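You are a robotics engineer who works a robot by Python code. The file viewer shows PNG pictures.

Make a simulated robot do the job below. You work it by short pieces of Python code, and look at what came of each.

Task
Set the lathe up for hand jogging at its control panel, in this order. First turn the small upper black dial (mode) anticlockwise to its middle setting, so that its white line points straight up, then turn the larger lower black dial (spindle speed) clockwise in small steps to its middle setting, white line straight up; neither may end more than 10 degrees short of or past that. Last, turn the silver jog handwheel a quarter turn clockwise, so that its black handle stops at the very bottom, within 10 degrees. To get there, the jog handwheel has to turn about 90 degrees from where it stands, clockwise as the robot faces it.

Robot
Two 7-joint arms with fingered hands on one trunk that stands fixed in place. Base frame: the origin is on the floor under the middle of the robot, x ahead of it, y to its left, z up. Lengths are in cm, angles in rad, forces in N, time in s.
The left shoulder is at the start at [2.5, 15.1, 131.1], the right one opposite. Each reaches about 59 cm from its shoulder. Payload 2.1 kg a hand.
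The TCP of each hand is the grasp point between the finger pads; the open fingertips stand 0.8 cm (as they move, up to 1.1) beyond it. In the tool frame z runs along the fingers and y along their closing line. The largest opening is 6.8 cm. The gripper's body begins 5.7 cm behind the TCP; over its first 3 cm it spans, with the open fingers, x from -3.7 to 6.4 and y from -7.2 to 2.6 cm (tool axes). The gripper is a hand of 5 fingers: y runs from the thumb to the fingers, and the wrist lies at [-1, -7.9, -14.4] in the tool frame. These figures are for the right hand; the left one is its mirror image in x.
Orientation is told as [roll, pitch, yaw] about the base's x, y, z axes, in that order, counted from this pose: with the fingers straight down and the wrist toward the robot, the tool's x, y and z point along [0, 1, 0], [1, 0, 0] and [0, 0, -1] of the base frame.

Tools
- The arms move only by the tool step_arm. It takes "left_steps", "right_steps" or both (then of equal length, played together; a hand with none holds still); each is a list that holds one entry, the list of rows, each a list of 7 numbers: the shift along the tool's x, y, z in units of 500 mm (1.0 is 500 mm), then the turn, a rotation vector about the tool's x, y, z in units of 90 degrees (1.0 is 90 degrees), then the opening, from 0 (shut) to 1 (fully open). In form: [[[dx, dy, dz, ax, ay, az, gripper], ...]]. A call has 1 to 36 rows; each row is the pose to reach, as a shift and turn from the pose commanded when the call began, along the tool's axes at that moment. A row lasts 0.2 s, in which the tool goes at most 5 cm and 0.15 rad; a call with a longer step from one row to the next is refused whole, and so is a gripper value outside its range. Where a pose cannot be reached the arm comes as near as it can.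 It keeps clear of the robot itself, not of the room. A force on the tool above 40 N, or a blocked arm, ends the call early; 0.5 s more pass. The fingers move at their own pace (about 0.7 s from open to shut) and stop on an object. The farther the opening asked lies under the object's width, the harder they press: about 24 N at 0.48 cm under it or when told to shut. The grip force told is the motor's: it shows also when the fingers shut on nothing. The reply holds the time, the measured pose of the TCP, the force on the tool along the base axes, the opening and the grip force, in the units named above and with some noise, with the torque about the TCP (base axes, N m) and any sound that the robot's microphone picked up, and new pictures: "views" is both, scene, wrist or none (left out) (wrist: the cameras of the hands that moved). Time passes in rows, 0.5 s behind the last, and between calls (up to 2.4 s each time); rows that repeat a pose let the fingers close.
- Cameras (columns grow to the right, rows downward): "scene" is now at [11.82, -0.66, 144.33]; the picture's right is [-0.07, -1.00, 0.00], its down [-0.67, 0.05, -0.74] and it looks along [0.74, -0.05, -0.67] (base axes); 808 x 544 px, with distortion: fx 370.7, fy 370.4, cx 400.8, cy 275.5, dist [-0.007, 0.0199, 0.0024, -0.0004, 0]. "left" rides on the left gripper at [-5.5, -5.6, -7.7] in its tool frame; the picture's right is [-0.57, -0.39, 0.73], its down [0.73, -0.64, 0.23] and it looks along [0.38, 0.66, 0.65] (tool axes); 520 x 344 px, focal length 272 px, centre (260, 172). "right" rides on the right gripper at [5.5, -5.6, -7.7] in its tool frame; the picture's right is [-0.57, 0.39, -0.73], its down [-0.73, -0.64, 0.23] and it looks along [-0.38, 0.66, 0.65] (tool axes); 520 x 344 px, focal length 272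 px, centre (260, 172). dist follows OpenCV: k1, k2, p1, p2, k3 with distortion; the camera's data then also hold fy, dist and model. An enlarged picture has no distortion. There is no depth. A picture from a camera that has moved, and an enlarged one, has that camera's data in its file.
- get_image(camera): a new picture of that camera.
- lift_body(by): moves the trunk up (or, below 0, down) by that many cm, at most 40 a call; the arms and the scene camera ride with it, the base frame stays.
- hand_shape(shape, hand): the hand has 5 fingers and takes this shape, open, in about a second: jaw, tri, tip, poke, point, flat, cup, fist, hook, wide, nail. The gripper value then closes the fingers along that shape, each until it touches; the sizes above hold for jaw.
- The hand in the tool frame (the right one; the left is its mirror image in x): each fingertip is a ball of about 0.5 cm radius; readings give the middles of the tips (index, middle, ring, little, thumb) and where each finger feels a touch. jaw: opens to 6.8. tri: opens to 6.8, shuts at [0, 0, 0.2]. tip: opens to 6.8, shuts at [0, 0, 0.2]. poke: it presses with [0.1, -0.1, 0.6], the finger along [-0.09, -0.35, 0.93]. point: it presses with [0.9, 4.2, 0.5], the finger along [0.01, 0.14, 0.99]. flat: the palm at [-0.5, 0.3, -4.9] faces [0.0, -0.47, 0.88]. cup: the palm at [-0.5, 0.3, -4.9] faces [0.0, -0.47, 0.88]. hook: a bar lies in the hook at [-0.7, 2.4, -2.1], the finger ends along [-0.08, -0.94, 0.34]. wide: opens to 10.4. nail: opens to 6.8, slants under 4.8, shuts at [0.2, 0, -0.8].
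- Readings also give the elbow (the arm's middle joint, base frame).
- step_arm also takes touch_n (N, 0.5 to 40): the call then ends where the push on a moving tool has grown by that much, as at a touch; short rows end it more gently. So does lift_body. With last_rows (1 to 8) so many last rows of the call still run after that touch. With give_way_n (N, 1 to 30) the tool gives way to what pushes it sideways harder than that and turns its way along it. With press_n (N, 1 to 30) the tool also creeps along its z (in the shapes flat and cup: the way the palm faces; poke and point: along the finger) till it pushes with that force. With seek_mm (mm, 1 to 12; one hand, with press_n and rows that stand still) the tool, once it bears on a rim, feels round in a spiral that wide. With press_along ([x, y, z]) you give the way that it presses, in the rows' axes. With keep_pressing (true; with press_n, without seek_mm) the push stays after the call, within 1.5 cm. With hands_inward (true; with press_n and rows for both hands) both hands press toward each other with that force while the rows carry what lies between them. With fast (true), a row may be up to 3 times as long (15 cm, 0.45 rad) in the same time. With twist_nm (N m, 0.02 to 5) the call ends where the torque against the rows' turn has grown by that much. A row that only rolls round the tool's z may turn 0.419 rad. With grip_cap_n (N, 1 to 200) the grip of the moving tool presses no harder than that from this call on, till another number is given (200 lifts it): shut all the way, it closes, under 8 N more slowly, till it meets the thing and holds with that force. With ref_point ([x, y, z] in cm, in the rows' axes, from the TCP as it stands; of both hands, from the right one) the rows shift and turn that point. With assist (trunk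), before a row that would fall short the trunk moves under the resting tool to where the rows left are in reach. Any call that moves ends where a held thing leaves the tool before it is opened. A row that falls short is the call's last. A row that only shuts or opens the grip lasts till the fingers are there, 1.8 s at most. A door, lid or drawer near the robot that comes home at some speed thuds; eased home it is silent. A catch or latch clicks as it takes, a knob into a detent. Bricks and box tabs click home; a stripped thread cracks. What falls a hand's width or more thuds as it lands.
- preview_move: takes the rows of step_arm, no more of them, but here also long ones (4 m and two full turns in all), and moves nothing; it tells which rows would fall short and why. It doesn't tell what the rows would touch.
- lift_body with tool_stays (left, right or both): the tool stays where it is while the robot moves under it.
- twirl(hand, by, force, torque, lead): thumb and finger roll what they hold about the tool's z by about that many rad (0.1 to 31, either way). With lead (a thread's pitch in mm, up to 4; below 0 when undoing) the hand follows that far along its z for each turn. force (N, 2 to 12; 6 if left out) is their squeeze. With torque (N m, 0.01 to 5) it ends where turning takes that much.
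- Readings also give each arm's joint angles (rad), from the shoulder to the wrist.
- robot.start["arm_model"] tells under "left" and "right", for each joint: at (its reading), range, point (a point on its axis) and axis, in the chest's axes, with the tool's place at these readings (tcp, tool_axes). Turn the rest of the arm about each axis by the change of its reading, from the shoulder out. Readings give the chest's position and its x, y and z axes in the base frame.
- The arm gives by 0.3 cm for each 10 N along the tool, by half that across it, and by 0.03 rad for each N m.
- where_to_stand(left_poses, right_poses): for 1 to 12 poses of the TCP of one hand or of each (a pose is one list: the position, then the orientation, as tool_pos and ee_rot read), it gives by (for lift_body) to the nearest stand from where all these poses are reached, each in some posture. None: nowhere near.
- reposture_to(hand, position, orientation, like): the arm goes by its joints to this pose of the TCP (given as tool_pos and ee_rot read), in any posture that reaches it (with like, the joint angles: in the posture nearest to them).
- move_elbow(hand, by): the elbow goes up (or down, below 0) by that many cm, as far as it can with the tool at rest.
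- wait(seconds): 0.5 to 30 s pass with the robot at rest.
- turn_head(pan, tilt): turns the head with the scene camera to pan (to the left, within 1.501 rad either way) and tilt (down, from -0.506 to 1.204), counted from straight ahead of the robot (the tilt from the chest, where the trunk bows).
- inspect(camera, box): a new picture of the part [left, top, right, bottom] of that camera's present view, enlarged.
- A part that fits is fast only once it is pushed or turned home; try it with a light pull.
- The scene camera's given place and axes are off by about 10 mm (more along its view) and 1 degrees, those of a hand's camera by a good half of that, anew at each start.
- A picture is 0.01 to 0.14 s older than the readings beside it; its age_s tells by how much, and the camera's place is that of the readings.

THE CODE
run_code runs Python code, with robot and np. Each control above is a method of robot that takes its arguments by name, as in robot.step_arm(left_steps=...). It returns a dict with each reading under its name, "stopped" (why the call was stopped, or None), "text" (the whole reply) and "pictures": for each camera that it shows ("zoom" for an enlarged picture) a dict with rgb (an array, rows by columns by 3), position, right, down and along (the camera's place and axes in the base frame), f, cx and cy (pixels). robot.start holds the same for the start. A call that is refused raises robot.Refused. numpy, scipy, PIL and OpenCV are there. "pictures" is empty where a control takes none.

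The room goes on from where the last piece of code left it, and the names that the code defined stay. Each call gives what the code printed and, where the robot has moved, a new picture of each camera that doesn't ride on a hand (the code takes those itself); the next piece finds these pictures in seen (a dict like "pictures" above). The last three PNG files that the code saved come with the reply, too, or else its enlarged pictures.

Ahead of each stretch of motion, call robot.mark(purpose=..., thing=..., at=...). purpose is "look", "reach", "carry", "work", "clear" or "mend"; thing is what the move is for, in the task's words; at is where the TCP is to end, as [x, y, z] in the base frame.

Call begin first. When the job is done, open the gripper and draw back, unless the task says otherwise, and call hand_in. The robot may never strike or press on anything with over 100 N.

Request:
begin()

```text
The code runs in /workdir/runs/start0.
time_s: 0.0
left_tool_pos: [37.2, 14.03, 138.39]
left_ee_rot: [-0.001, 0.002, 0.001]
left_force: [0.1, 1.3, -0.3]
left_ft_torque: [-0.02, -0.02, 0.0]
left_opening: 6.76
left_gripper_force: 0.1
left_shape: jaw
left_fingertips: [[-0.41, 3.84, 0.24], [0.7, 3.86, 0.29], [1.84, 3.86, 0.08], [2.81, 3.64, -1.21], [-0.04, -3.92, 0.17]]
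left_joint angles: [1.829, 0.567, -0.829, 1.504, 1.15, -2.023, 0.707]
left_elbow: [21.18, 25.04, 137.38]
right_tool_pos: [39.06, -14.54, 134.02]
right_ee_rot: [-0.001, 0.002, 0.001]
right_force: [-0.7, -0.9, -0.1]
right_ft_torque: [-0.02, -0.01, -0.01]
right_opening: 6.76
right_gripper_force: 0.0
right_shape: jaw
right_fingertips: [[0.38, 3.77, 0.27], [-0.69, 3.88, 0.26], [-1.83, 3.9, -0.02], [-2.82, 3.66, -1.19], [0.0, -3.87, 0.09]]
right_joint angles: [1.6, 0.571, -0.709, 1.6, 1.0, -1.997, 0.667]
right_elbow: [21.84, -25.64, 132.98]
trunk travel left (down, up): [-55.0, 35.4]
chest position: [1.09, 0.06, 131.06]
chest axes: [[0.9996, -0.0002, -0.0265], [0.0002, 1.0, 0.0], [0.0265, 0.0, 0.9996]]
head pan, tilt: [-0.068, 0.726]
at 0 s; pictures: scene
```

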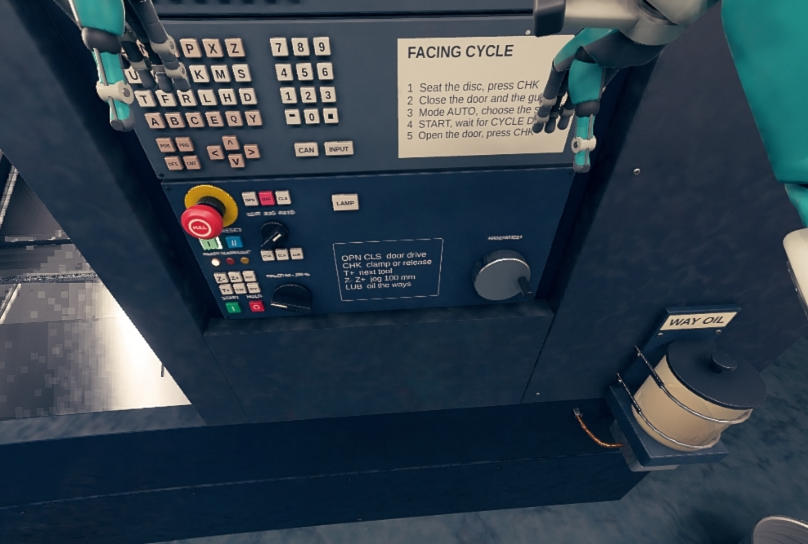

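```python
from PIL import Image
import json
print(robot.start.keys())
print(robot.start['text'])
for k,v in robot.start['pictures']['scene'].items():
    if k!='rgb': print(k,v)
print(robot.start['arm_model'])
z1=robot.inspect(camera='scene',box=[170,170,350,330])
z2=robot.inspect(camera='scene',box=[450,220,570,320])
print(z1['text'])
for k,v in z1['pictures']['zoom'].items():
    if k!='rgb': print(k,v)
    else: print(v.shape)
Image.fromarray(z1['pictures']['zoom']['rgb']).save('z1.png')
Image.fromarray(z2['pictures']['zoom']['rgb']).save('z2.png')
```

```text
dict_keys(['stopped', 'text', 'time_s', 'left_tool_pos', 'left_ee_rot', 'left_force', 'left_ft_torque', 'left_opening', 'left_gripper_force', 'left_shape', 'left_fingertips', 'left_joint angles', 'left_elbow', 'right_tool_pos', 'right_ee_rot', 'right_force', 'right_ft_torque', 'right_opening', 'right_gripper_force', 'right_shape', 'right_fingertips', 'right_joint angles', 'right_elbow', 'trunk travel left (down, up)', 'chest position', 'chest axes', 'head pan, tilt', 'pictures', 'arm_model'])
time_s: 0.0
left_tool_pos: [37.2, 14.03, 138.39]
left_ee_rot: [-0.001, 0.002, 0.001]
left_force: [0.1, 1.3, -0.3]
left_ft_torque: [-0.02, -0.02, 0.0]
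left_opening: 6.76
left_gripper_force: 0.1
left_shape: jaw
left_fingertips: [[-0.41, 3.84, 0.24], [0.7, 3.86, 0.29], [1.84, 3.86, 0.08], [2.81, 3.64, -1.21], [-0.04, -3.92, 0.17]]
left_joint angles: [1.829, 0.567, -0.829, 1.504, 1.15, -2.023, 0.707]
left_elbow: [21.18, 25.04, 137.38]
right_tool_pos: [39.06, -14.54, 134.02]
right_ee_rot: [-0.001, 0.002, 0.001]
right_force: [-0.7, -0.9, -0.1]
right_ft_torque: [-0.02, -0.01, -0.01]
right_opening: 6.76
right_gripper_force: 0.0
right_shape: jaw
right_fingertips: [[0.38, 3.77, 0.27], [-0.69, 3.88, 0.26], [-1.83, 3.9, -0.02], [-2.82, 3.66, -1.19], [0.0, -3.87, 0.09]]
right_joint angles: [1.6, 0.571, -0.709, 1.6, 1.0, -1.997, 0.667]
right_elbow: [21.84, -25.64, 132.98]
trunk travel left (down, up): [-55.0, 35.4]
chest position: [1.09, 0.06, 131.06]
chest axes: [[0.9996, -0.0002, -0.0265], [0.0002, 1.0, 0.0], [0.0265, 0.0, 0.9996]]
head pan, tilt: [-0.068, 0.726]
position [ 11.82  -0.66 144.33]
right [-6.810e-02 -9.977e-01  3.000e-04]
down [-0.6661  0.0452 -0.7445]
along [ 0.7428 -0.0509 -0.6676]
f 370.7
cx 400.8
cy 275.5
fy 370.4
dist [-0.007   0.0199  0.0024 -0.0004  0.    ]
model radial
age_s 0.025
{'left': {'at': [1.8298, 0.5681, -0.82903, 1.50517, 1.14982, -2.02319, 0.70738], 'range': [[-1.15192, 2.96706], [-0.40143, 2.56563], [-2.56563, 2.56563], [0.03491, 2.51327], [-2.86234, 2.86234], [-2.00713, 2.00713], [-3.00197, 3.00197]], 'point': [[1.41, 9.17, 0.02], [1.41, 15.09, 0.02], [6.74, 18.61, 1.45], [19.71, 25.26, 6.73], [23.41, 22.96, 12.11], [26.98, 14.94, 22.65], [30.42, 14.94, 18.35]], 'axis': [[0.0, -1.0, 0.0], [-0.2604, 0.0, 0.9655], [-0.8138, -0.538, -0.2195], [0.5429, -0.5695, -0.6172], [-0.26, 0.5849, -0.7683], [-0.5069, -0.7599, -0.4069], [-0.6256, -0.0005, 0.7801]], 'slides': [False, False, False, False, False, False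, False], 'tcp': [35.33, 13.96, 8.51], 'tool_axes': [[-0.0001, 1.0, 0.0005], [0.9995, 0.0001, 0.0301], [0.0301, 0.0005, -0.9995]]}, 'right': {'at': [1.60064, 0.57037, -0.7093, 1.60047, 1.00077, -1.99613, 0.66654], 'range': [[-1.15192, 2.96706], [-0.40143, 2.56563], [-2.56563, 2.56563], [0.03491, 2.51327], [-2.86234, 2.86234], [-2.00713, 2.00713], [-3.00197, 3.00197]], 'point': [[1.41, -9.16, 0.02], [1.41, -15.08, 0.02], [6.92, -18.62, 0.21], [20.61, -25.48, 2.6], [24.7, -23.17, 7.7], [28.82, -15.44, 18.24], [32.26, -15.44, 13.95]], 'axis': [[0.0, -1.0, 0.0], [0.0344, 0.0, -0.9994], [0.8412, -0.5399, 0.0289], [-0.4318, -0.6387, 0.6369], [0.3002, 0.564, 0.7692], [0.483, -0.7853, 0.3873], [0.6254, -0.0003, -0.7803]], 'slides': [False, False, False, False, False, False, False], 'tcp': [37.17, -14.45, 4.1], 'tool_axes': [[-0.0007, 1.0, -0.0009], [0.9996, 0.0007, 0.0298], [0.0298, -0.0009, -0.9996]]}}
3.40 times; it has an f, cx and cy of its own
position [ 11.82  -0.66 144.33]
right [-6.810e-02 -9.977e-01  3.000e-04]
down [-0.6661  0.0452 -0.7445]
along [ 0.7428 -0.0509 -0.6676]
f 1259.5
cx 882.0
cy 360.0
age_s 0.025
(545, 808, 3)
at 0 s; pictures: z1.png, z2.png
```

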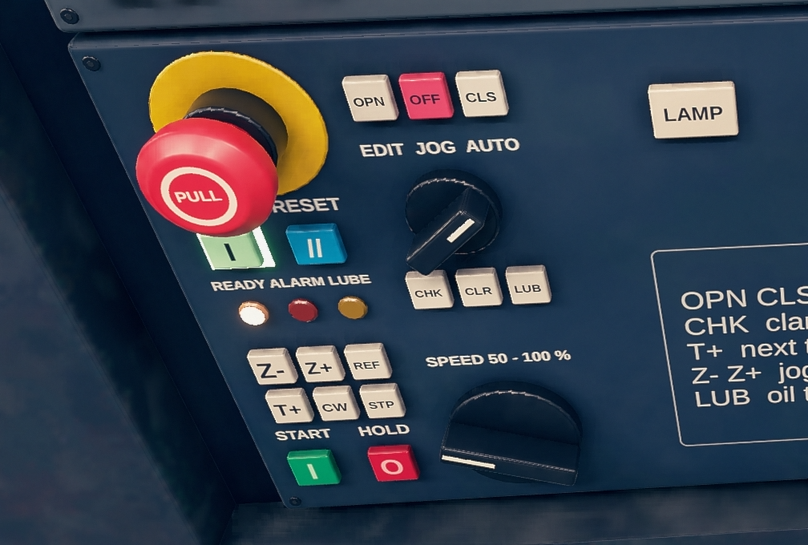

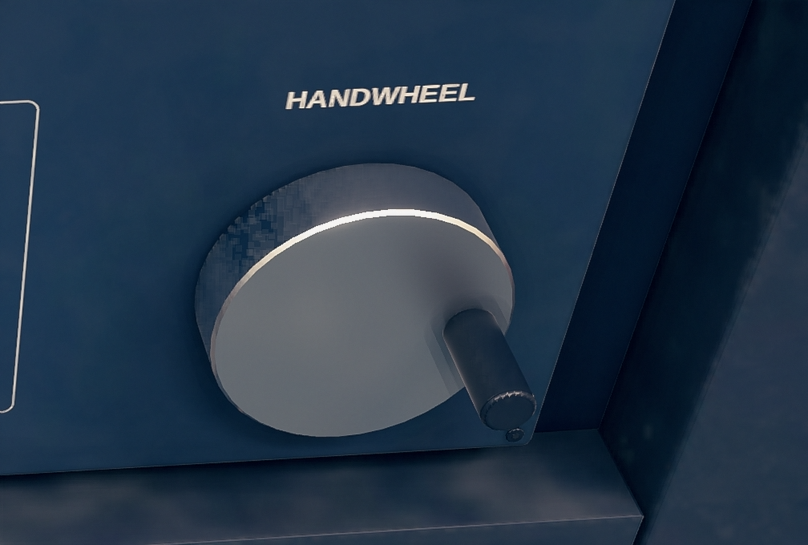

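```python
P={}
P['s0']=robot.get_image(camera='scene')['pictures']['scene']
P['l0']=robot.get_image(camera='left')['pictures']['left']
P['r0']=robot.get_image(camera='right')['pictures']['right']
def info(p):
    print({k:(np.round(v,4).tolist() if not isinstance(v,str) else v) for k,v in p.items() if k!='rgb'})
def save(p,name,s=1,gamma=1.0):
    a=p['rgb']
    if gamma!=1: a=(255*(a/255.)**gamma).astype(np.uint8)
    im=Image.fromarray(a)
    if s!=1: im=im.resize((int(im.width*s),int(im.height*s)),Image.BICUBIC)
    im.save(name)
for k in ['l0','r0','s0']:
    info(P[k]); save(P[k],k+'.png',2,0.7)
```

```text
{'position': [31.48, 8.38, 146.17], 'right': [-0.3869, -0.5659, -0.728], 'down': [-0.6414, 0.7324, -0.2284], 'along': [0.6625, 0.3786, -0.6464], 'f': 272.3, 'cx': 260.0, 'cy': 172.0, 'age_s': 0.042}
{'position': [33.43, -8.73, 141.56], 'right': [0.3879, -0.5657, 0.7277], 'down': [-0.6401, -0.7334, -0.2291], 'along': [0.6633, -0.3769, -0.6466], 'f': 272.3, 'cx': 260.0, 'cy': 172.0, 'age_s': 0.032}
{'position': [11.82, -0.66, 144.33], 'right': [-0.0681, -0.9977, 0.0003], 'down': [-0.6661, 0.0452, -0.7445], 'along': [0.7428, -0.0509, -0.6676], 'f': 370.7, 'cx': 400.8, 'cy': 275.5, 'fy': 370.4, 'dist': [-0.007, 0.0199, 0.0024, -0.0004, 0.0], 'model': 'radial', 'age_s': 0.025}
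at 0 s; pictures: l0.png, r0.png, s0.png
```

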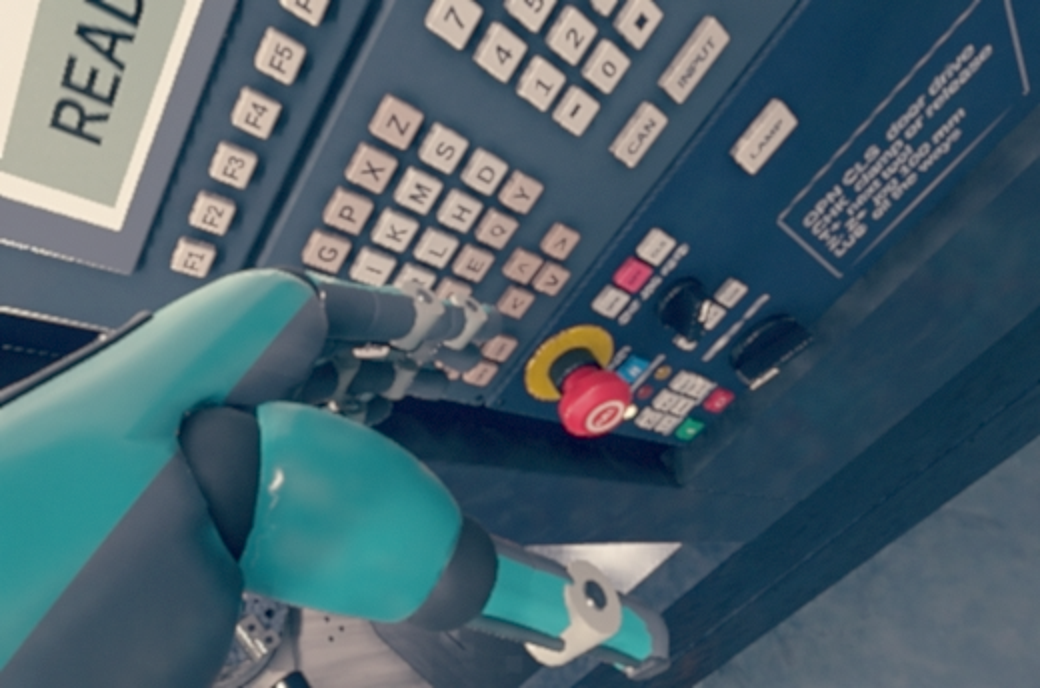

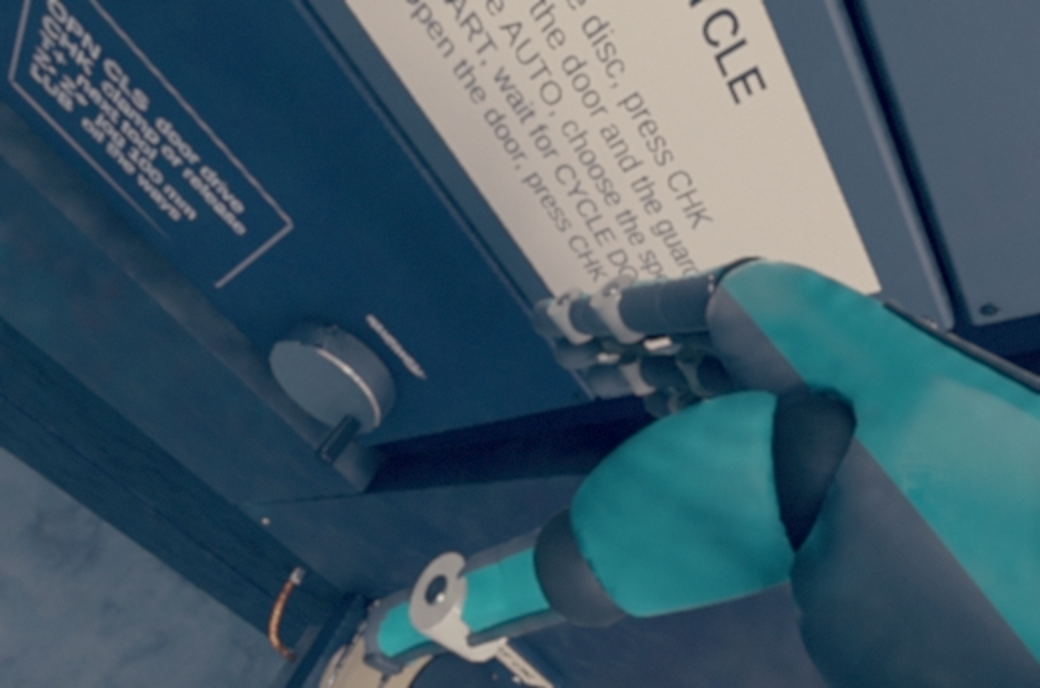

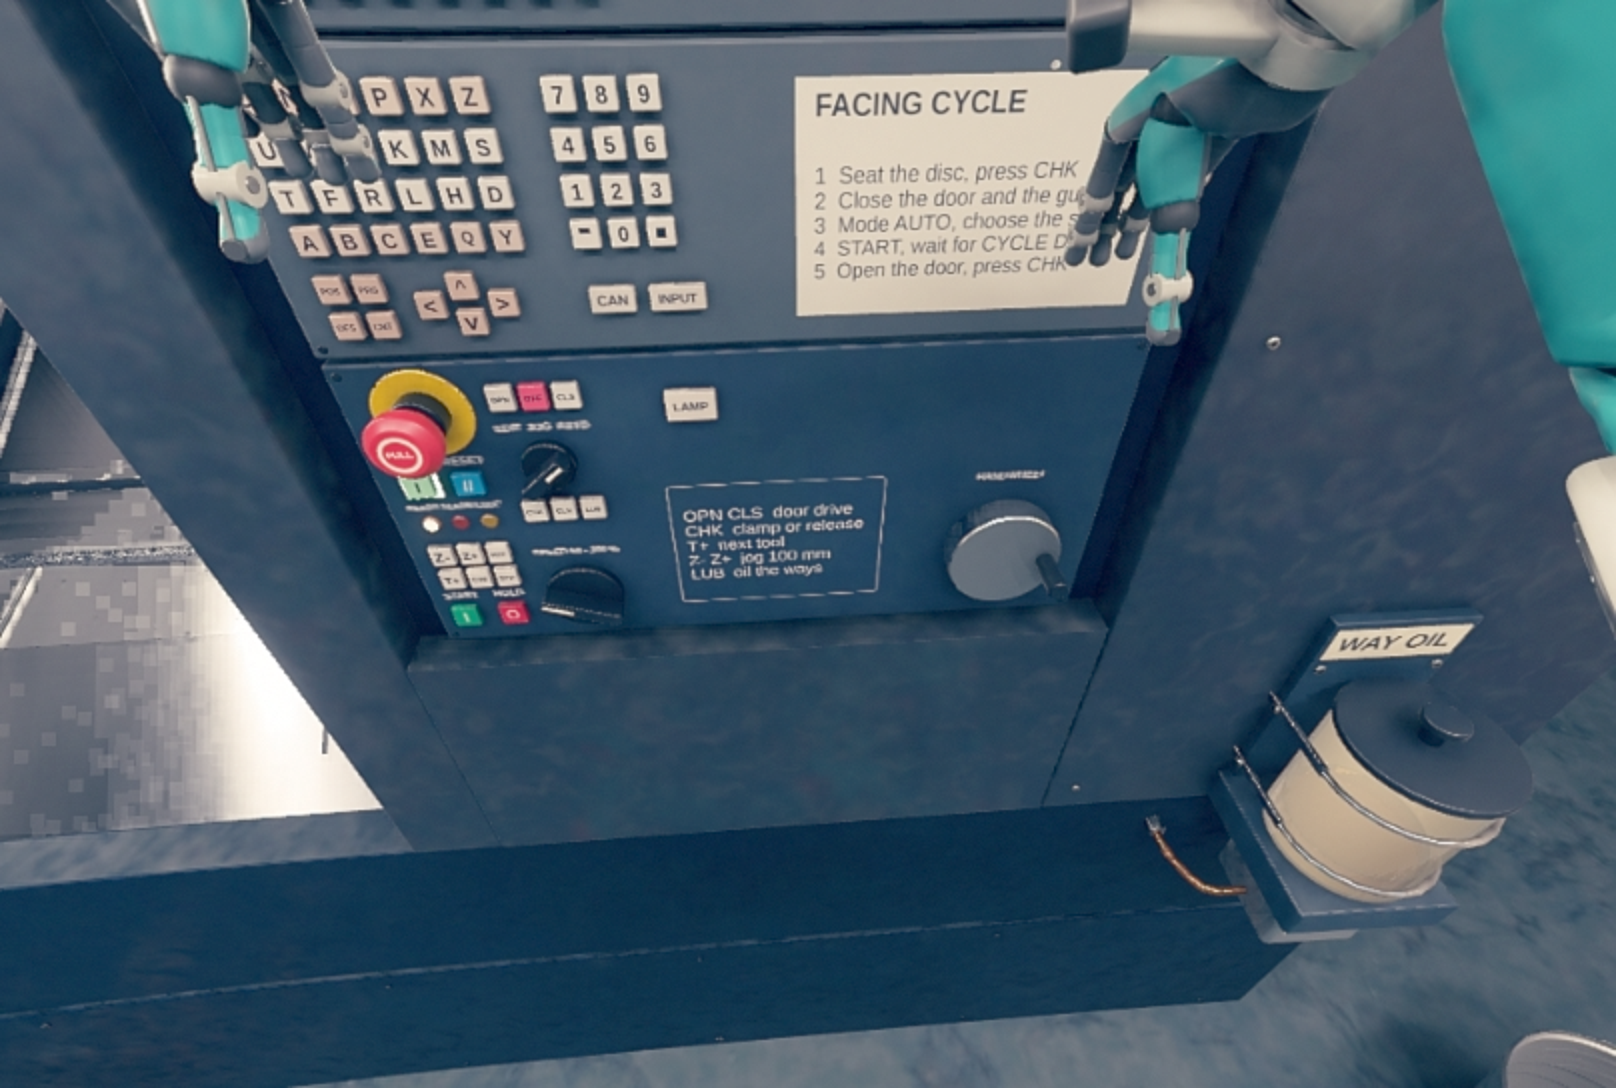

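```python
import cv2
from scipy.spatial.transform import Rotation as Rot
def ray(p,u,v):
    if 'dist' in p:
        K=np.array([[p['f'],0,p['cx']],[0,p.get('fy',p['f']),p['cy']],[0,0,1]])
        x,y=cv2.undistortPoints(np.array([[[u,v]]],float),K,np.array(p['dist'],float))[0,0]
    else:
        x,y=(u-p['cx'])/p['f'],(v-p['cy'])/p['f']
    d=np.array(p['right'])*x+np.array(p['down'])*y+np.array(p['along'])
    return np.array(p['position'],float),d/np.linalg.norm(d)
def tri(rs):
    A=np.zeros((3,3));b=np.zeros(3)
    for o,d in rs:
        M=np.eye(3)-np.outer(d,d);A+=M;b+=M@o
    X=np.linalg.solve(A,b)
    return X,[round(float(np.linalg.norm(np.cross(X-o,d))),2) for o,d in rs]
def proj(p,X):
    q=np.array(X)-np.array(p['position'])
    z=q@np.array(p['along'])
    x,y=q@np.array(p['right'])/z,q@np.array(p['down'])/z
    if 'dist' in p:
        k1,k2,p1,p2,k3=p['dist'];r2=x*x+y*y
        g=1+k1*r2+k2*r2*r2+k3*r2**3
        x,y=x*g+2*p1*x*y+p2*(r2+2*x*x),y*g+p1*(r2+2*y*y)+2*p2*x*y
    return np.array([p['cx']+p['f']*x,p['cy']+p.get('fy',p['f'])*y])
pts={'LAMP':{'l0':(765,137),'s0':(691,405)},'OFF':{'l0':(633,276),'s0':(533,397)},'HOLD':{'l0':(718,401),'s0':(513,613)},
'START':{'l0':(689,430),'s0':(467,615)},'Z':{'l0':(396,123),'s0':(470,96)},'7':{'l0':(452,20),'s0':(558,94)},'CAN':{'l0':(640,135),'s0':(612,299)},
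'bTL':{'l0':(779,218),'s0':(667,488)},'bBL':{'l0':(838,275),'s0':(683,601),'r0':(10,78)},'PULL':{'l0':(608,416),'s0':(398,456)},
'bTR':{'r0':(292,224),'s0':(885,477)},'bBR':{'r0':(218,286),'s0':(877,590),'l0':(1029,93)},'HW':{'r0':(396,346),'s0':(1010,475)},'paper':{'r0':(880,290),'s0':(1148,69)},
'hend':{'r0':(326,455),'s0':(1058,593)}}
for n,d in pts.items():
    X,e=tri([ray(P[k],u/2,v/2) for k,(u,v) in d.items()])
    print(n,X.round(1),e)
```

```text
LAMP [ 53.4   3.7 119.8] [0.15, 0.15]
OFF [ 53.8  13.7 120.5] [0.39, 0.39]
HOLD [ 53.2  19.7 101.8] [0.53, 0.53]
START [ 53.1  23.3 102. ] [0.62, 0.62]
Z [ 57.8  13.7 136.1] [0.13, 0.13]
7 [ 56.4   8.7 136.5] [0.06, 0.06]
CAN [ 54.    7.5 126.6] [0.12, 0.12]
bTL [ 53.7   6.1 113. ] [0.22, 0.22]
bBL [ 52.2   6.4 104. ] [0.28, 0.83, 0.6]
PULL [ 48.6  20.5 120. ] [0.49, 0.49]
bTR [ 52.1  -8.6 114.9] [0.55, 0.55]
bBR [ 52.2  -8.7 103.9] [0.52, 0.63, 0.13]
HW [ 52.8 -17.6 113.9] [0.39, 0.39]
paper [ 43.4 -15.7 139.7] [0.4, 0.4]
hend [ 47.5 -20.8 107.2] [0.4, 0.4]
at 0 s; pictures: none, as the robot has not moved
```

```python
def onx(p,u,v,x):
    o,d=ray(p,u,v); return o+d*(x-o[0])/d[0]
def zoom(cam,box,key=None):
    p=robot.inspect(camera=cam,box=box)['pictures']['zoom']
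    if key: P[key]=p
    return p
pz1=z1['pictures']['zoom'];pz2=z2['pictures']['zoom']
for n,(u,v) in dict(screwTL=(91,63),screwBL=(295,501),boxTL=(652,252),boxBL=(681,444),modeC=(454,205),speedC=(514,428),ledgeback=(232,503),CHK=(428,290),HOLD=(391,463),ering=(238,125)).items():
    print(n,onx(pz1,u,v,53).round(2))
for n,(u,v) in dict(screwBR=(514,435),boxTR=(38,102),boxBR=(14,410),ledgeback=(600,429),HW=(380,96)).items():
    print(n,onx(pz2,u,v,53).round(2))
for n,(u,v) in dict(screwTR=(1140,346),screwTL=(336,377),paperTL=(795,77),paperBL=(797,316),paperBR=(1126,303)).items():
    print(n,onx(P['s0'],u/2,v/2,53).round(2))
save(zoom('scene',[245,210,305,270],'s0m'),'a.png',1,0.6)
save(zoom('scene',[250,265,330,335],'s0s'),'b.png',1,0.6)
save(zoom('left',[290,110,430,240],'l0z'),'c.png',1.5,0.6)
```

```text
screwTL [ 53.    24.02 122.83]
screwBL [ 53.    24.   100.14]
boxTL [ 53.     5.8  113.72]
boxBL [ 53.     5.8  102.68]
modeC [ 53.    13.06 116.35]
speedC [ 53.    13.11 104.22]
ledgeback [ 53.    26.85 100.22]
CHK [ 53.    15.02 112.26]
HOLD [ 53.    19.03 102.36]
ering [ 53.    19.92 120.18]
screwBR [ 53.   -24.85 100.67]
boxTR [ 53.    -9.32 113.86]
boxBR [ 53.    -9.46 102.78]
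ledgeback [ 53.   -27.49 100.75]
HW [ 53.   -18.23 113.61]
screwTR [ 53.   -24.53 123.18]
screwTL [ 53.    24.01 122.83]
paperTL [ 53.    -3.16 137.68]
paperBL [ 53.    -3.21 125.76]
paperBR [ 53.  -22.8 126. ]
at 0 s; pictures: a.png, b.png, c.png
```

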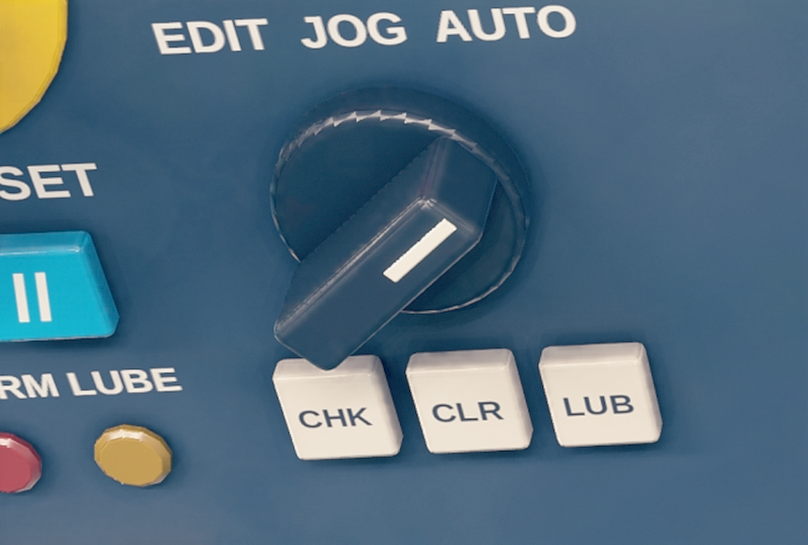

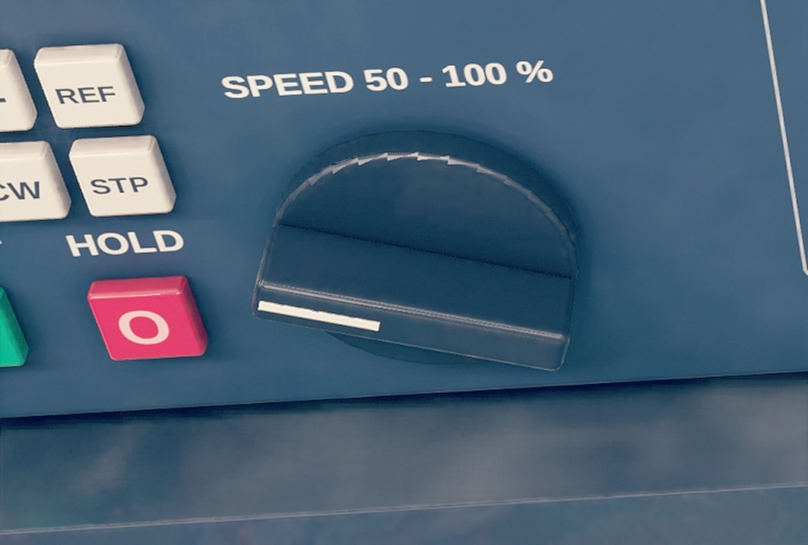

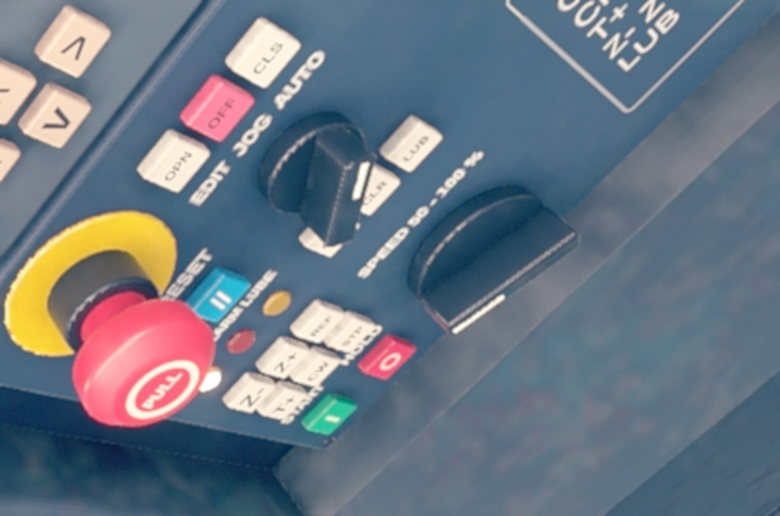

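```python
from scipy.optimize import least_squares
AM=robot.start['arm_model']
R0=np.array([[0,1,0],[1,0,0],[0,0,-1.]]).T
def rot2R(e): return Rot.from_euler('xyz',e).as_matrix()@R0
def R2rot(R): return Rot.from_matrix(R@R0.T).as_euler('xyz')
def fk(h,q,cp,cR):
    m=AM[h];R=np.eye(3);t=np.zeros(3);pts=[]
    for i in range(7):
        a=np.array(m['axis'][i]);a=a/np.linalg.norm(a);p=np.array(m['point'][i])
        pts.append(cp+cR@(R@p+t))
        Ri=Rot.from_rotvec(a*(q[i]-m['at'][i])).as_matrix()
        t=t+R@(p-Ri@p);R=R@Ri
    return cp+cR@(R@np.array(m['tcp'])+t), cR@R@np.array(m['tool_axes']).T, np.array(pts)
cp0=np.array(robot.start['chest position']);cR0=np.array(robot.start['chest axes']).T
def ik(h,p,R,q0,cp,cR,w=0.02):
    rg=np.array(AM[h]['range'])
    def f(q):
        a,b,_=fk(h,q,cp,cR)
        return np.r_[a-p,20*Rot.from_matrix(b@R.T).as_rotvec(),w*(q-q0)]
    s=least_squares(f,np.clip(q0,rg[:,0]+1e-3,rg[:,1]-1e-3),bounds=(rg[:,0],rg[:,1]))
    return s.x,np.linalg.norm(s.fun[:6])
def Rface(phi,tilt=0):
    # tool z along +x; phi = direction of tool y, clockwise from up as the robot sees it (deg)
    a=np.radians(phi)
    y=np.array([0,-np.sin(a),np.cos(a)]);z=np.array([1.,0,0]);x=np.cross(y,z)
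    return np.array([x,y,z]).T@Rot.from_euler('x',tilt,degrees=True).as_matrix()
ql=np.array(robot.start['left_joint angles']);qr=np.array(robot.start['right_joint angles'])
print(fk('left',ql,cp0,cR0))
for dz in [0,-10,-20]:
    cp=cp0+[0,0,dz]
    print('dz',dz)
    for nm,h,p,phis in [('mode','left',[51.3,13.1,116.2],[-50,-90]),('speed A','left',[51.3,13.1,104],[15,50,90]),('speed B','left',[51.3,13.1,104],[-165,-125,-90]),('hw','right',[48.5,-21.5,107],[0,45,90]),('hw2','right',[48.5,-18.3,104],[0,45,90])]:
        q=(ql if h=='left' else qr).copy()
        for ph in phis:
            q,e=ik(h,np.array(p),Rface(ph),q,cp,cR0)
            print(nm,ph,q.round(2),round(e,2),fk(h,q,cp,cR0)[2][3].round(1))
```

```text
(array([ 36.64818725,  13.98392199, 138.60007079]), array([[ 9.64445308e-04,  9.99901510e-01,  2.19032082e-03],
       [ 9.99999666e-01, -9.49692545e-04,  1.90437397e-04],
       [ 2.00609871e-04,  2.19008366e-03, -9.99902042e-01]]), array([[  2.5018    ,   9.229718  , 131.042627  ],
       [  2.502984  ,  15.149718  , 131.042627  ],
       [  7.87423974,  18.66257856, 132.32742198],
       [ 20.99130524,  25.29473462, 137.25287698],
       [ 24.83881668,  22.99471645, 142.52797719],
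       [ 28.69754175,  14.97669172, 152.96662859],
       [ 32.01601557,  14.971853  , 148.57250189]]))
dz 0
mode -50 [ 0.79  0.08 -0.81  0.77 -1.54 -1.14  3.  ] 0.02 [ 19.1  15.1 116.6]
mode -90 [ 0.67 -0.17 -0.24  1.02 -1.47 -0.94  3.  ] 0.0 [ 17.4  11.  115.5]
speed A 15 [ 0.82  0.13 -1.52  0.24 -1.74 -1.23  2.84] 5.1 [ 18.3  15.5 115.8]
speed A 50 [ 0.92  0.2  -1.99  0.24 -1.65 -1.15  2.52] 3.66 [ 18.9  17.1 116.5]
speed A 90 [ 1.02  0.22 -2.25  0.24 -1.78 -0.92  2.2 ] 1.08 [ 19.9  18.  118. ]
speed B -165 [ 0.67 -0.32  0.4   0.91 -0.63 -0.53  3.  ] 0.0 [ 17.1   9.3 115.7]
speed B -125 [ 0.62 -0.4   0.46  0.95 -1.4  -0.45  3.  ] 3.08 [ 16.    7.7 115.4]
speed B -90 [ 0.53 -0.21 -0.04  0.95 -1.57 -0.73  3.  ] 5.59 [ 15.   10.5 113.6]
hw 0 [ 0.8   0.38 -1.52  0.48 -1.57 -1.34  3.  ] 2.89 [ 17.5 -20.8 116. ]
hw 45 [ 0.53  0.32 -0.73  0.95 -1.57 -1.07  3.  ] 3.95 [ 14.6 -20.4 113.5]
hw 90 [ 0.42 -0.1   0.12  1.16 -1.57 -0.56  3.  ] 2.53 [ 13.2 -13.1 111.9]
hw2 0 [ 0.76  0.25 -1.53  0.36 -1.57 -1.34  3.  ] 4.04 [ 17.3 -18.  115. ]
hw2 45 [ 0.54  0.23 -0.8   0.85 -1.57 -1.13  3.  ] 5.1 [ 14.8 -18.3 113.1]
hw2 90 [ 0.4  -0.14  0.05  1.11 -1.57 -0.62  3.  ] 4.19 [ 12.8 -12.1 111.9]
dz -10
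mode -50 [ 1.31  0.4  -1.6   1.27 -0.63 -1.51  2.8 ] 0.0 [ 22.7  21.4 115. ]
mode -90 [ 1.19  0.31 -1.18  1.32 -0.44 -1.55  3.  ] 0.0 [ 22.7  19.5 113.5]
speed A 15 [ 1.11  0.13 -2.5   0.36 -0.79 -1.38  2.87] 0.0 [ 21.   16.4 109.2]
speed A 50 [ 1.35  0.33 -2.57  0.78 -1.11 -1.3   2.37] 0.0 [ 22.5  20.9 113.9]
speed A 90 [ 1.6   0.48 -2.57  1.1  -1.36 -0.88  1.83] 0.0 [ 22.5  24.  119. ]
speed B -165 [ 0.67 -0.23  0.07  1.34 -0.41 -1.04  3.  ] 0.0 [ 17.4  10.3 105.6]
speed B -125 [ 0.65 -0.26 -0.03  1.15 -1.07 -0.9   3.  ] 0.0 [ 17.    9.4 105.6]
speed B -90 [ 0.63 -0.21 -0.13  1.01 -1.57 -0.86  3.  ] 0.93 [ 16.7  10.2 105. ]
hw 0 [ 1.24  0.62 -2.13  1.01 -1.08 -1.49  2.86] 0.0 [ 19.9 -25.9 113.2]
hw 45 [ 0.87  0.59 -1.29  1.19 -1.1  -1.32  3.  ] 0.0 [ 17.6 -25.2 108.7]
hw 90 [ 0.63  0.43 -0.68  1.43 -0.84 -1.19  3.  ] 0.0 [ 15.9 -22.6 105.4]
hw2 0 [ 1.15  0.44 -2.19  0.82 -0.99 -1.54  2.88] 0.0 [ 20.5 -22.4 110.9]
hw2 45 [ 0.63  0.31 -0.79  1.01 -1.57 -1.12  3.  ] 0.09 [ 16.1 -20.  104.5]
hw2 90 [ 0.52  0.14 -0.43  1.28 -1.18 -1.02  3.  ] 0.0 [ 14.9 -17.  103. ]
dz -20
mode -50 [ 1.44  0.45 -1.36  1.42 -0.55 -1.43  2.48] 0.0 [ 23.1  22.4 108.4]
mode -90 [ 1.4   0.28 -1.05  1.34 -0.32 -1.59  2.74] 0.0 [ 23.9  19.1 108.1]
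speed A 15 [ 1.52  0.52 -2.18  1.22 -1.   -1.32  2.43] 0.0 [ 22.3  24.3 108.1]
speed A 50 [ 1.73  0.58 -2.42  1.3  -1.18 -1.09  2.17] 0.0 [ 21.7  25.8 111.8]
speed A 90 [ 1.97  0.6  -2.57  1.4  -1.35 -0.67  1.83] 0.0 [ 20.7  26.4 116. ]
speed B -165 [ 0.9  -0.17 -0.02  1.45 -0.33 -1.4   3.  ] 0.0 [20.7 11.4 99.3]
speed B -125 [ 0.86 -0.06 -0.35  1.37 -0.67 -1.34  2.87] 0.0 [20.3 13.  98.3]
speed B -90 [ 0.85  0.06 -0.6   1.28 -0.94 -1.26  2.75] 0.0 [20.  15.1 97.8]
hw 0 [ 1.35  0.91 -1.74  1.47 -1.19 -1.17  2.55] 0.0 [ 17.3 -30.8 106.9]
hw 45 [ 1.22  0.8  -1.49  1.57 -0.75 -1.39  2.76] 0.0 [ 18.5 -28.9 105. ]
hw 90 [ 1.14  0.7  -1.15  1.66 -0.32 -1.51  3.  ] 0.0 [ 19.3 -27.3 104. ]
hw2 0 [ 1.33  0.78 -1.86  1.41 -1.14 -1.31  2.52] 0.0 [ 19.  -28.6 105.9]
hw2 45 [ 1.19  0.66 -1.57  1.49 -0.78 -1.5   2.8 ] 0.0 [ 19.8 -26.5 103.7]
hw2 90 [ 1.02  0.56 -1.1   1.6  -0.47 -1.54  3.  ] 0.0 [ 19.7 -24.6 101.3]
at 0 s; pictures: none, as the robot has not moved
```

```python
P['s0L']=pz1;P['s0R']=pz2
zoom('scene',[320,220,460,320],'s0B')
robot.mark(purpose='reach',thing='mode dial',at=[37.2,14.0,118.4])
r=robot.lift_body(by=-20)
print(r['text'])
```

```text
time_s: 3.0
left_tool_pos: [37.11, 14.1, 118.6]
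left_ee_rot: [-0.001, 0.002, 0.001]
left_force: [0.1, -0.3, -0.3]
left_ft_torque: [-0.04, 0.01, 0.01]
left_opening: 6.76
left_gripper_force: 0.0
left_shape: jaw
left_fingertips: [[-0.41, 3.84, 0.24], [0.7, 3.86, 0.29], [1.84, 3.86, 0.08], [2.81, 3.64, -1.21], [-0.04, -3.92, 0.17]]
left_joint angles: [1.925, 0.621, -0.876, 1.581, 1.236, -2.019, 0.773]
left_elbow: [21.65, 26.25, 117.78]
right_tool_pos: [38.79, -14.47, 114.03]
right_ee_rot: [-0.003, 0.002, 0.001]
right_force: [-0.3, 0.6, 0.7]
right_ft_torque: [0.01, 0.01, 0.0]
right_opening: 6.76
right_gripper_force: 0.0
right_shape: jaw
right_fingertips: [[0.38, 3.77, 0.27], [-0.69, 3.88, 0.26], [-1.83, 3.9, -0.02], [-2.82, 3.66, -1.19], [0.0, -3.87, 0.09]]
right_joint angles: [1.665, 0.609, -0.716, 1.684, 1.056, -2.021, 0.726]
right_elbow: [22.67, -26.26, 113.25]
trunk travel left (down, up): [-35.0, 55.4]
chest position: [2.35, -0.03, 111.3]
chest axes: [[0.9962, 0.0, -0.0873], [0.0, 1.0, 0.0], [0.0873, 0.0, 0.9962]]
head pan, tilt: [-0.068, 0.726]
at 3 s; pictures: scene, 010_zoom.png
```

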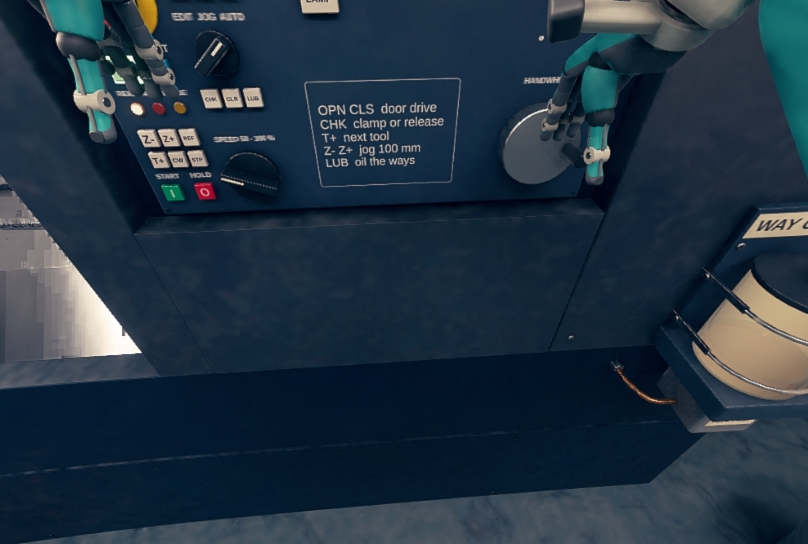

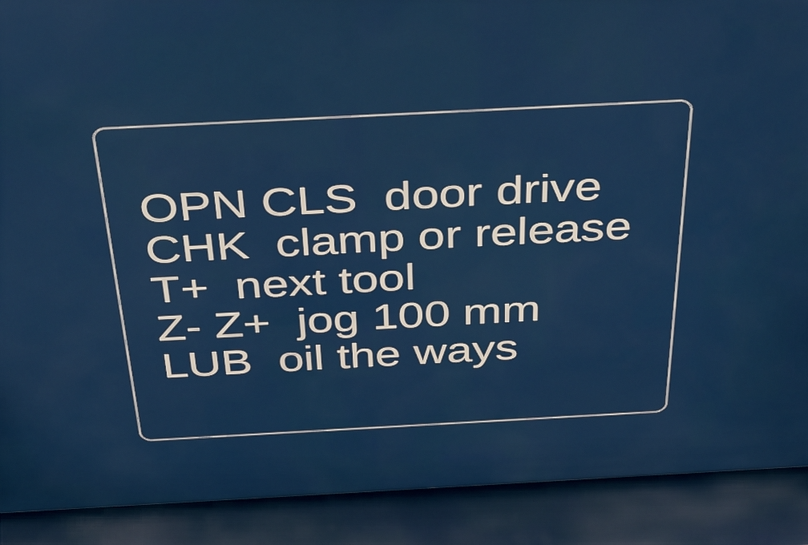

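```python
P['s1']=robot.get_image(camera='scene')['pictures']['scene']
P['l1']=robot.get_image(camera='left')['pictures']['left']
P['r1']=robot.get_image(camera='right')['pictures']['right']
zoom('scene',[120,0,340,230],'s1L');zoom('scene',[480,60,640,230],'s1R');zoom('scene',[290,60,480,200],'s1B')
zoom('scene',[170,5,275,115],'s1m');zoom('scene',[190,125,300,215],'s1s')
for k in ['s1','l1','r1']: info(P[k])
save(P['l1'],'a.png',2,0.6);save(P['r1'],'b.png',2,0.6);save(P['s1L'],'c.png',1.5,0.6)
```

```text
{'position': [13.62, -0.65, 124.37], 'right': [-0.0679, -0.9977, 0.0003], 'down': [-0.6661, 0.0451, -0.7445], 'along': [0.7427, -0.0507, -0.6677], 'f': 370.7, 'cx': 400.8, 'cy': 275.5, 'fy': 370.4, 'dist': [-0.007, 0.0199, 0.0024, -0.0004, 0.0], 'model': 'radial', 'age_s': 0.045}
{'position': [31.53, 8.41, 126.33], 'right': [-0.3881, -0.5655, -0.7277], 'down': [-0.6392, 0.734, -0.2295], 'along': [0.6639, 0.3761, -0.6464], 'f': 272.3, 'cx': 260.0, 'cy': 172.0, 'age_s': 0.028}
{'position': [33.33, -8.76, 121.62], 'right': [0.3869, -0.5653, 0.7286], 'down': [-0.641, -0.7329, -0.2281], 'along': [0.6629, -0.3787, -0.6459], 'f': 272.3, 'cx': 260.0, 'cy': 172.0, 'age_s': 0.052}
at 3 s; pictures: a.png, b.png, c.png
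```

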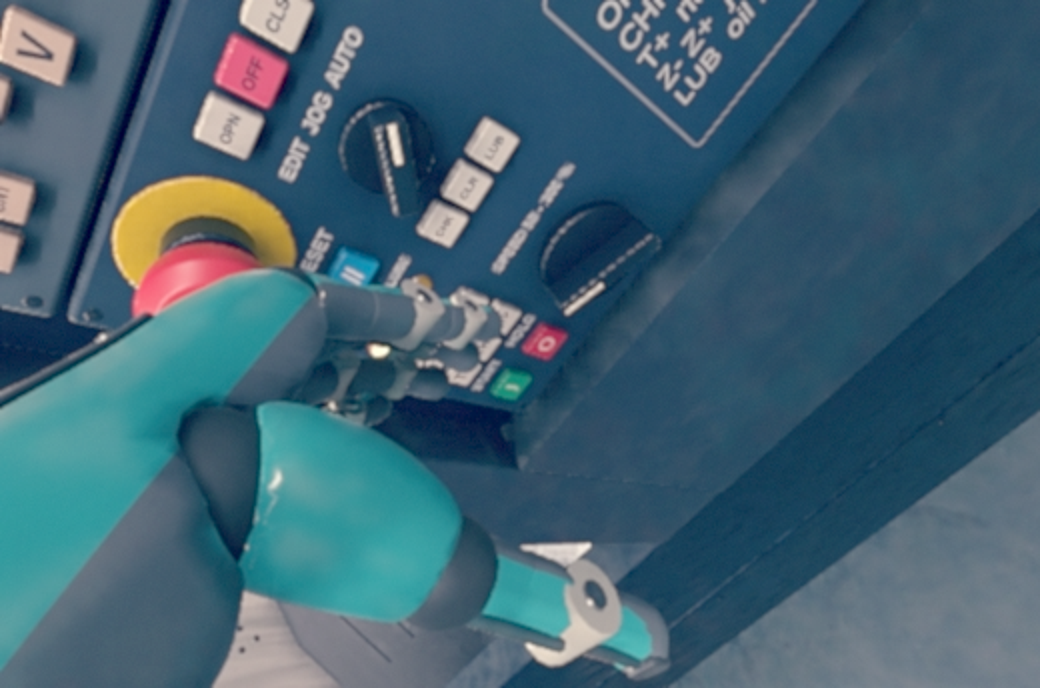

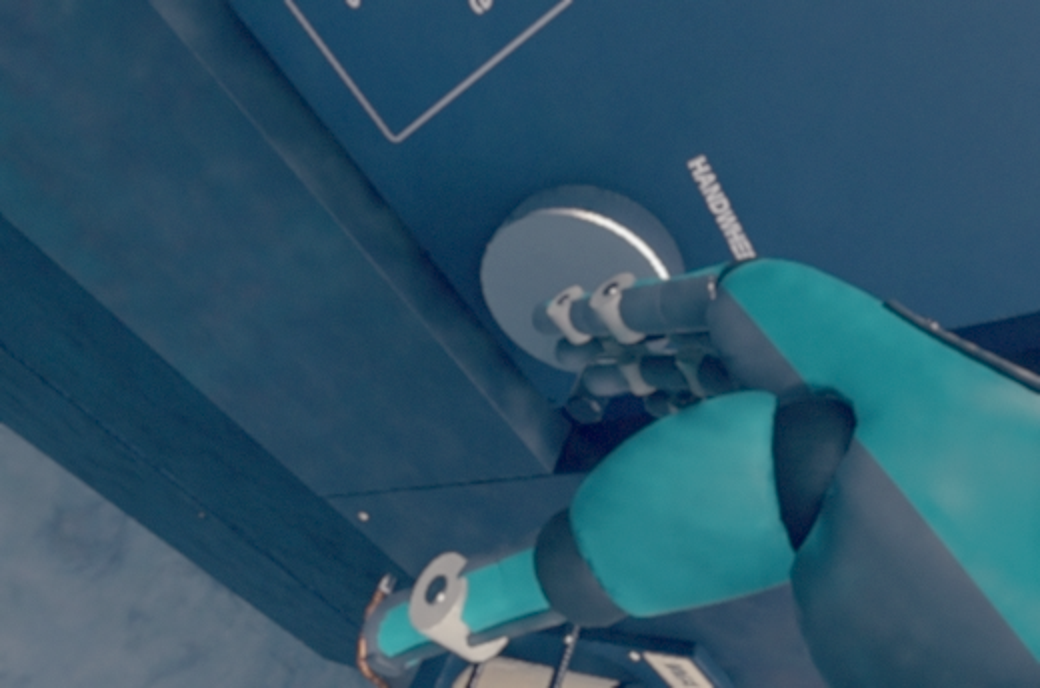

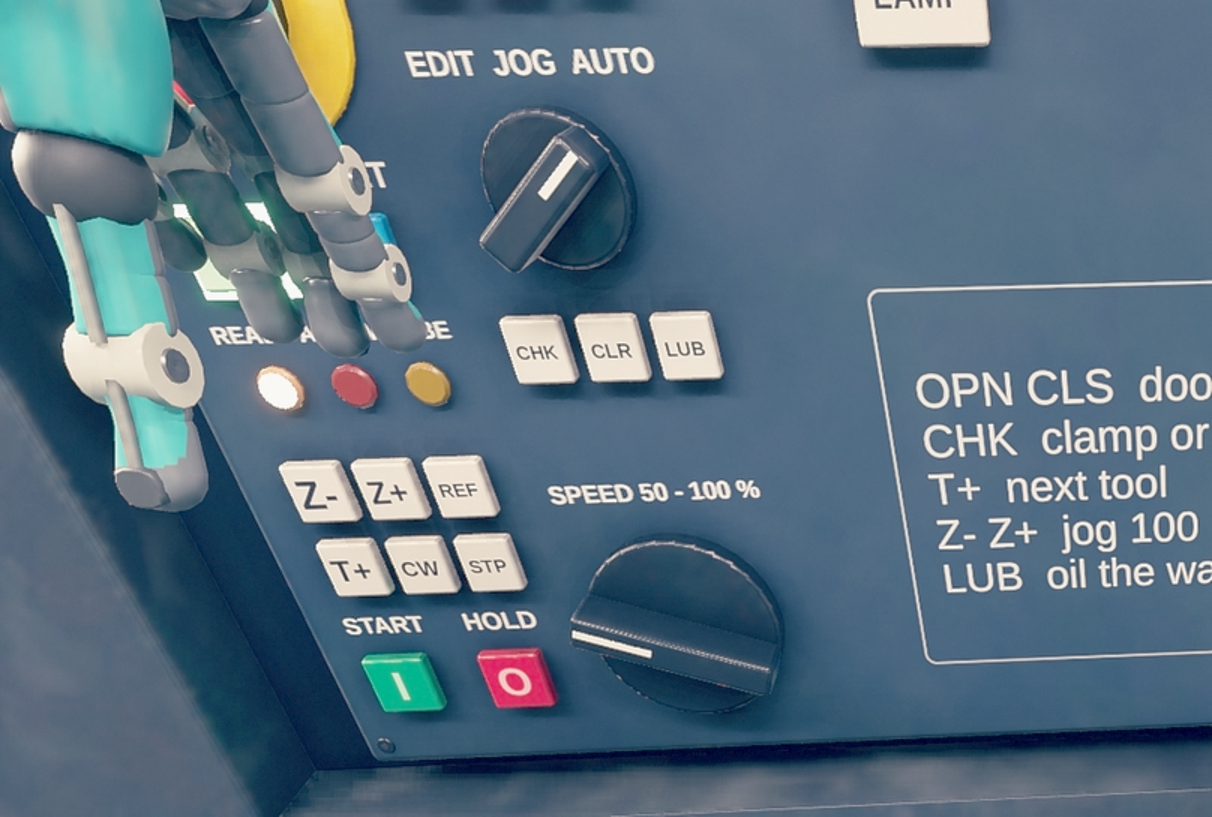

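```python
def projN(p,X):
    q=X-np.array(p['position'])
    z=q@np.array(p['along'])
    x,y=q@np.array(p['right'])/z,q@np.array(p['down'])/z
    if 'dist' in p:
        k1,k2,p1,p2,k3=p['dist'];r2=x*x+y*y
        g=1+k1*r2+k2*r2*r2+k3*r2**3
        x,y=x*g+2*p1*x*y+p2*(r2+2*x*x),y*g+p1*(r2+2*y*y)+2*p2*x*y
    u,v=p['cx']+p['f']*x,p['cy']+p.get('fy',p['f'])*y
    u=np.where(z>0,u,-1e4)
    return np.stack([u,v],-1)
def rect(p,x,y0,y1,z0,z1,s=20):
    # y0 = left edge (larger y), z0 = top
    ys=y0-np.arange(int((y0-y1)*s))/s;zs=z0-np.arange(int((z0-z1)*s))/s
    Y,Z=np.meshgrid(ys,zs);X=np.stack([np.full_like(Y,x),Y,Z],-1)
    uv=(projN(p,X)-0.5).astype(np.float32)
    return cv2.remap(p['rgb'],uv[...,0],uv[...,1],cv2.INTER_CUBIC)
def g(a,gm=0.6): return (255*(a/255.)**gm).astype(np.uint8)
ims=[rect(P[k],53,28,-28,128,97,14) for k in ['s0','s1','l0','l1','r0','r1']]
Image.fromarray(g(np.vstack([np.hstack(ims[0:2]),np.hstack(ims[2:4]),np.hstack(ims[4:6])]))).save('a.png')
```

```text
at 3 s; pictures: a.png
```

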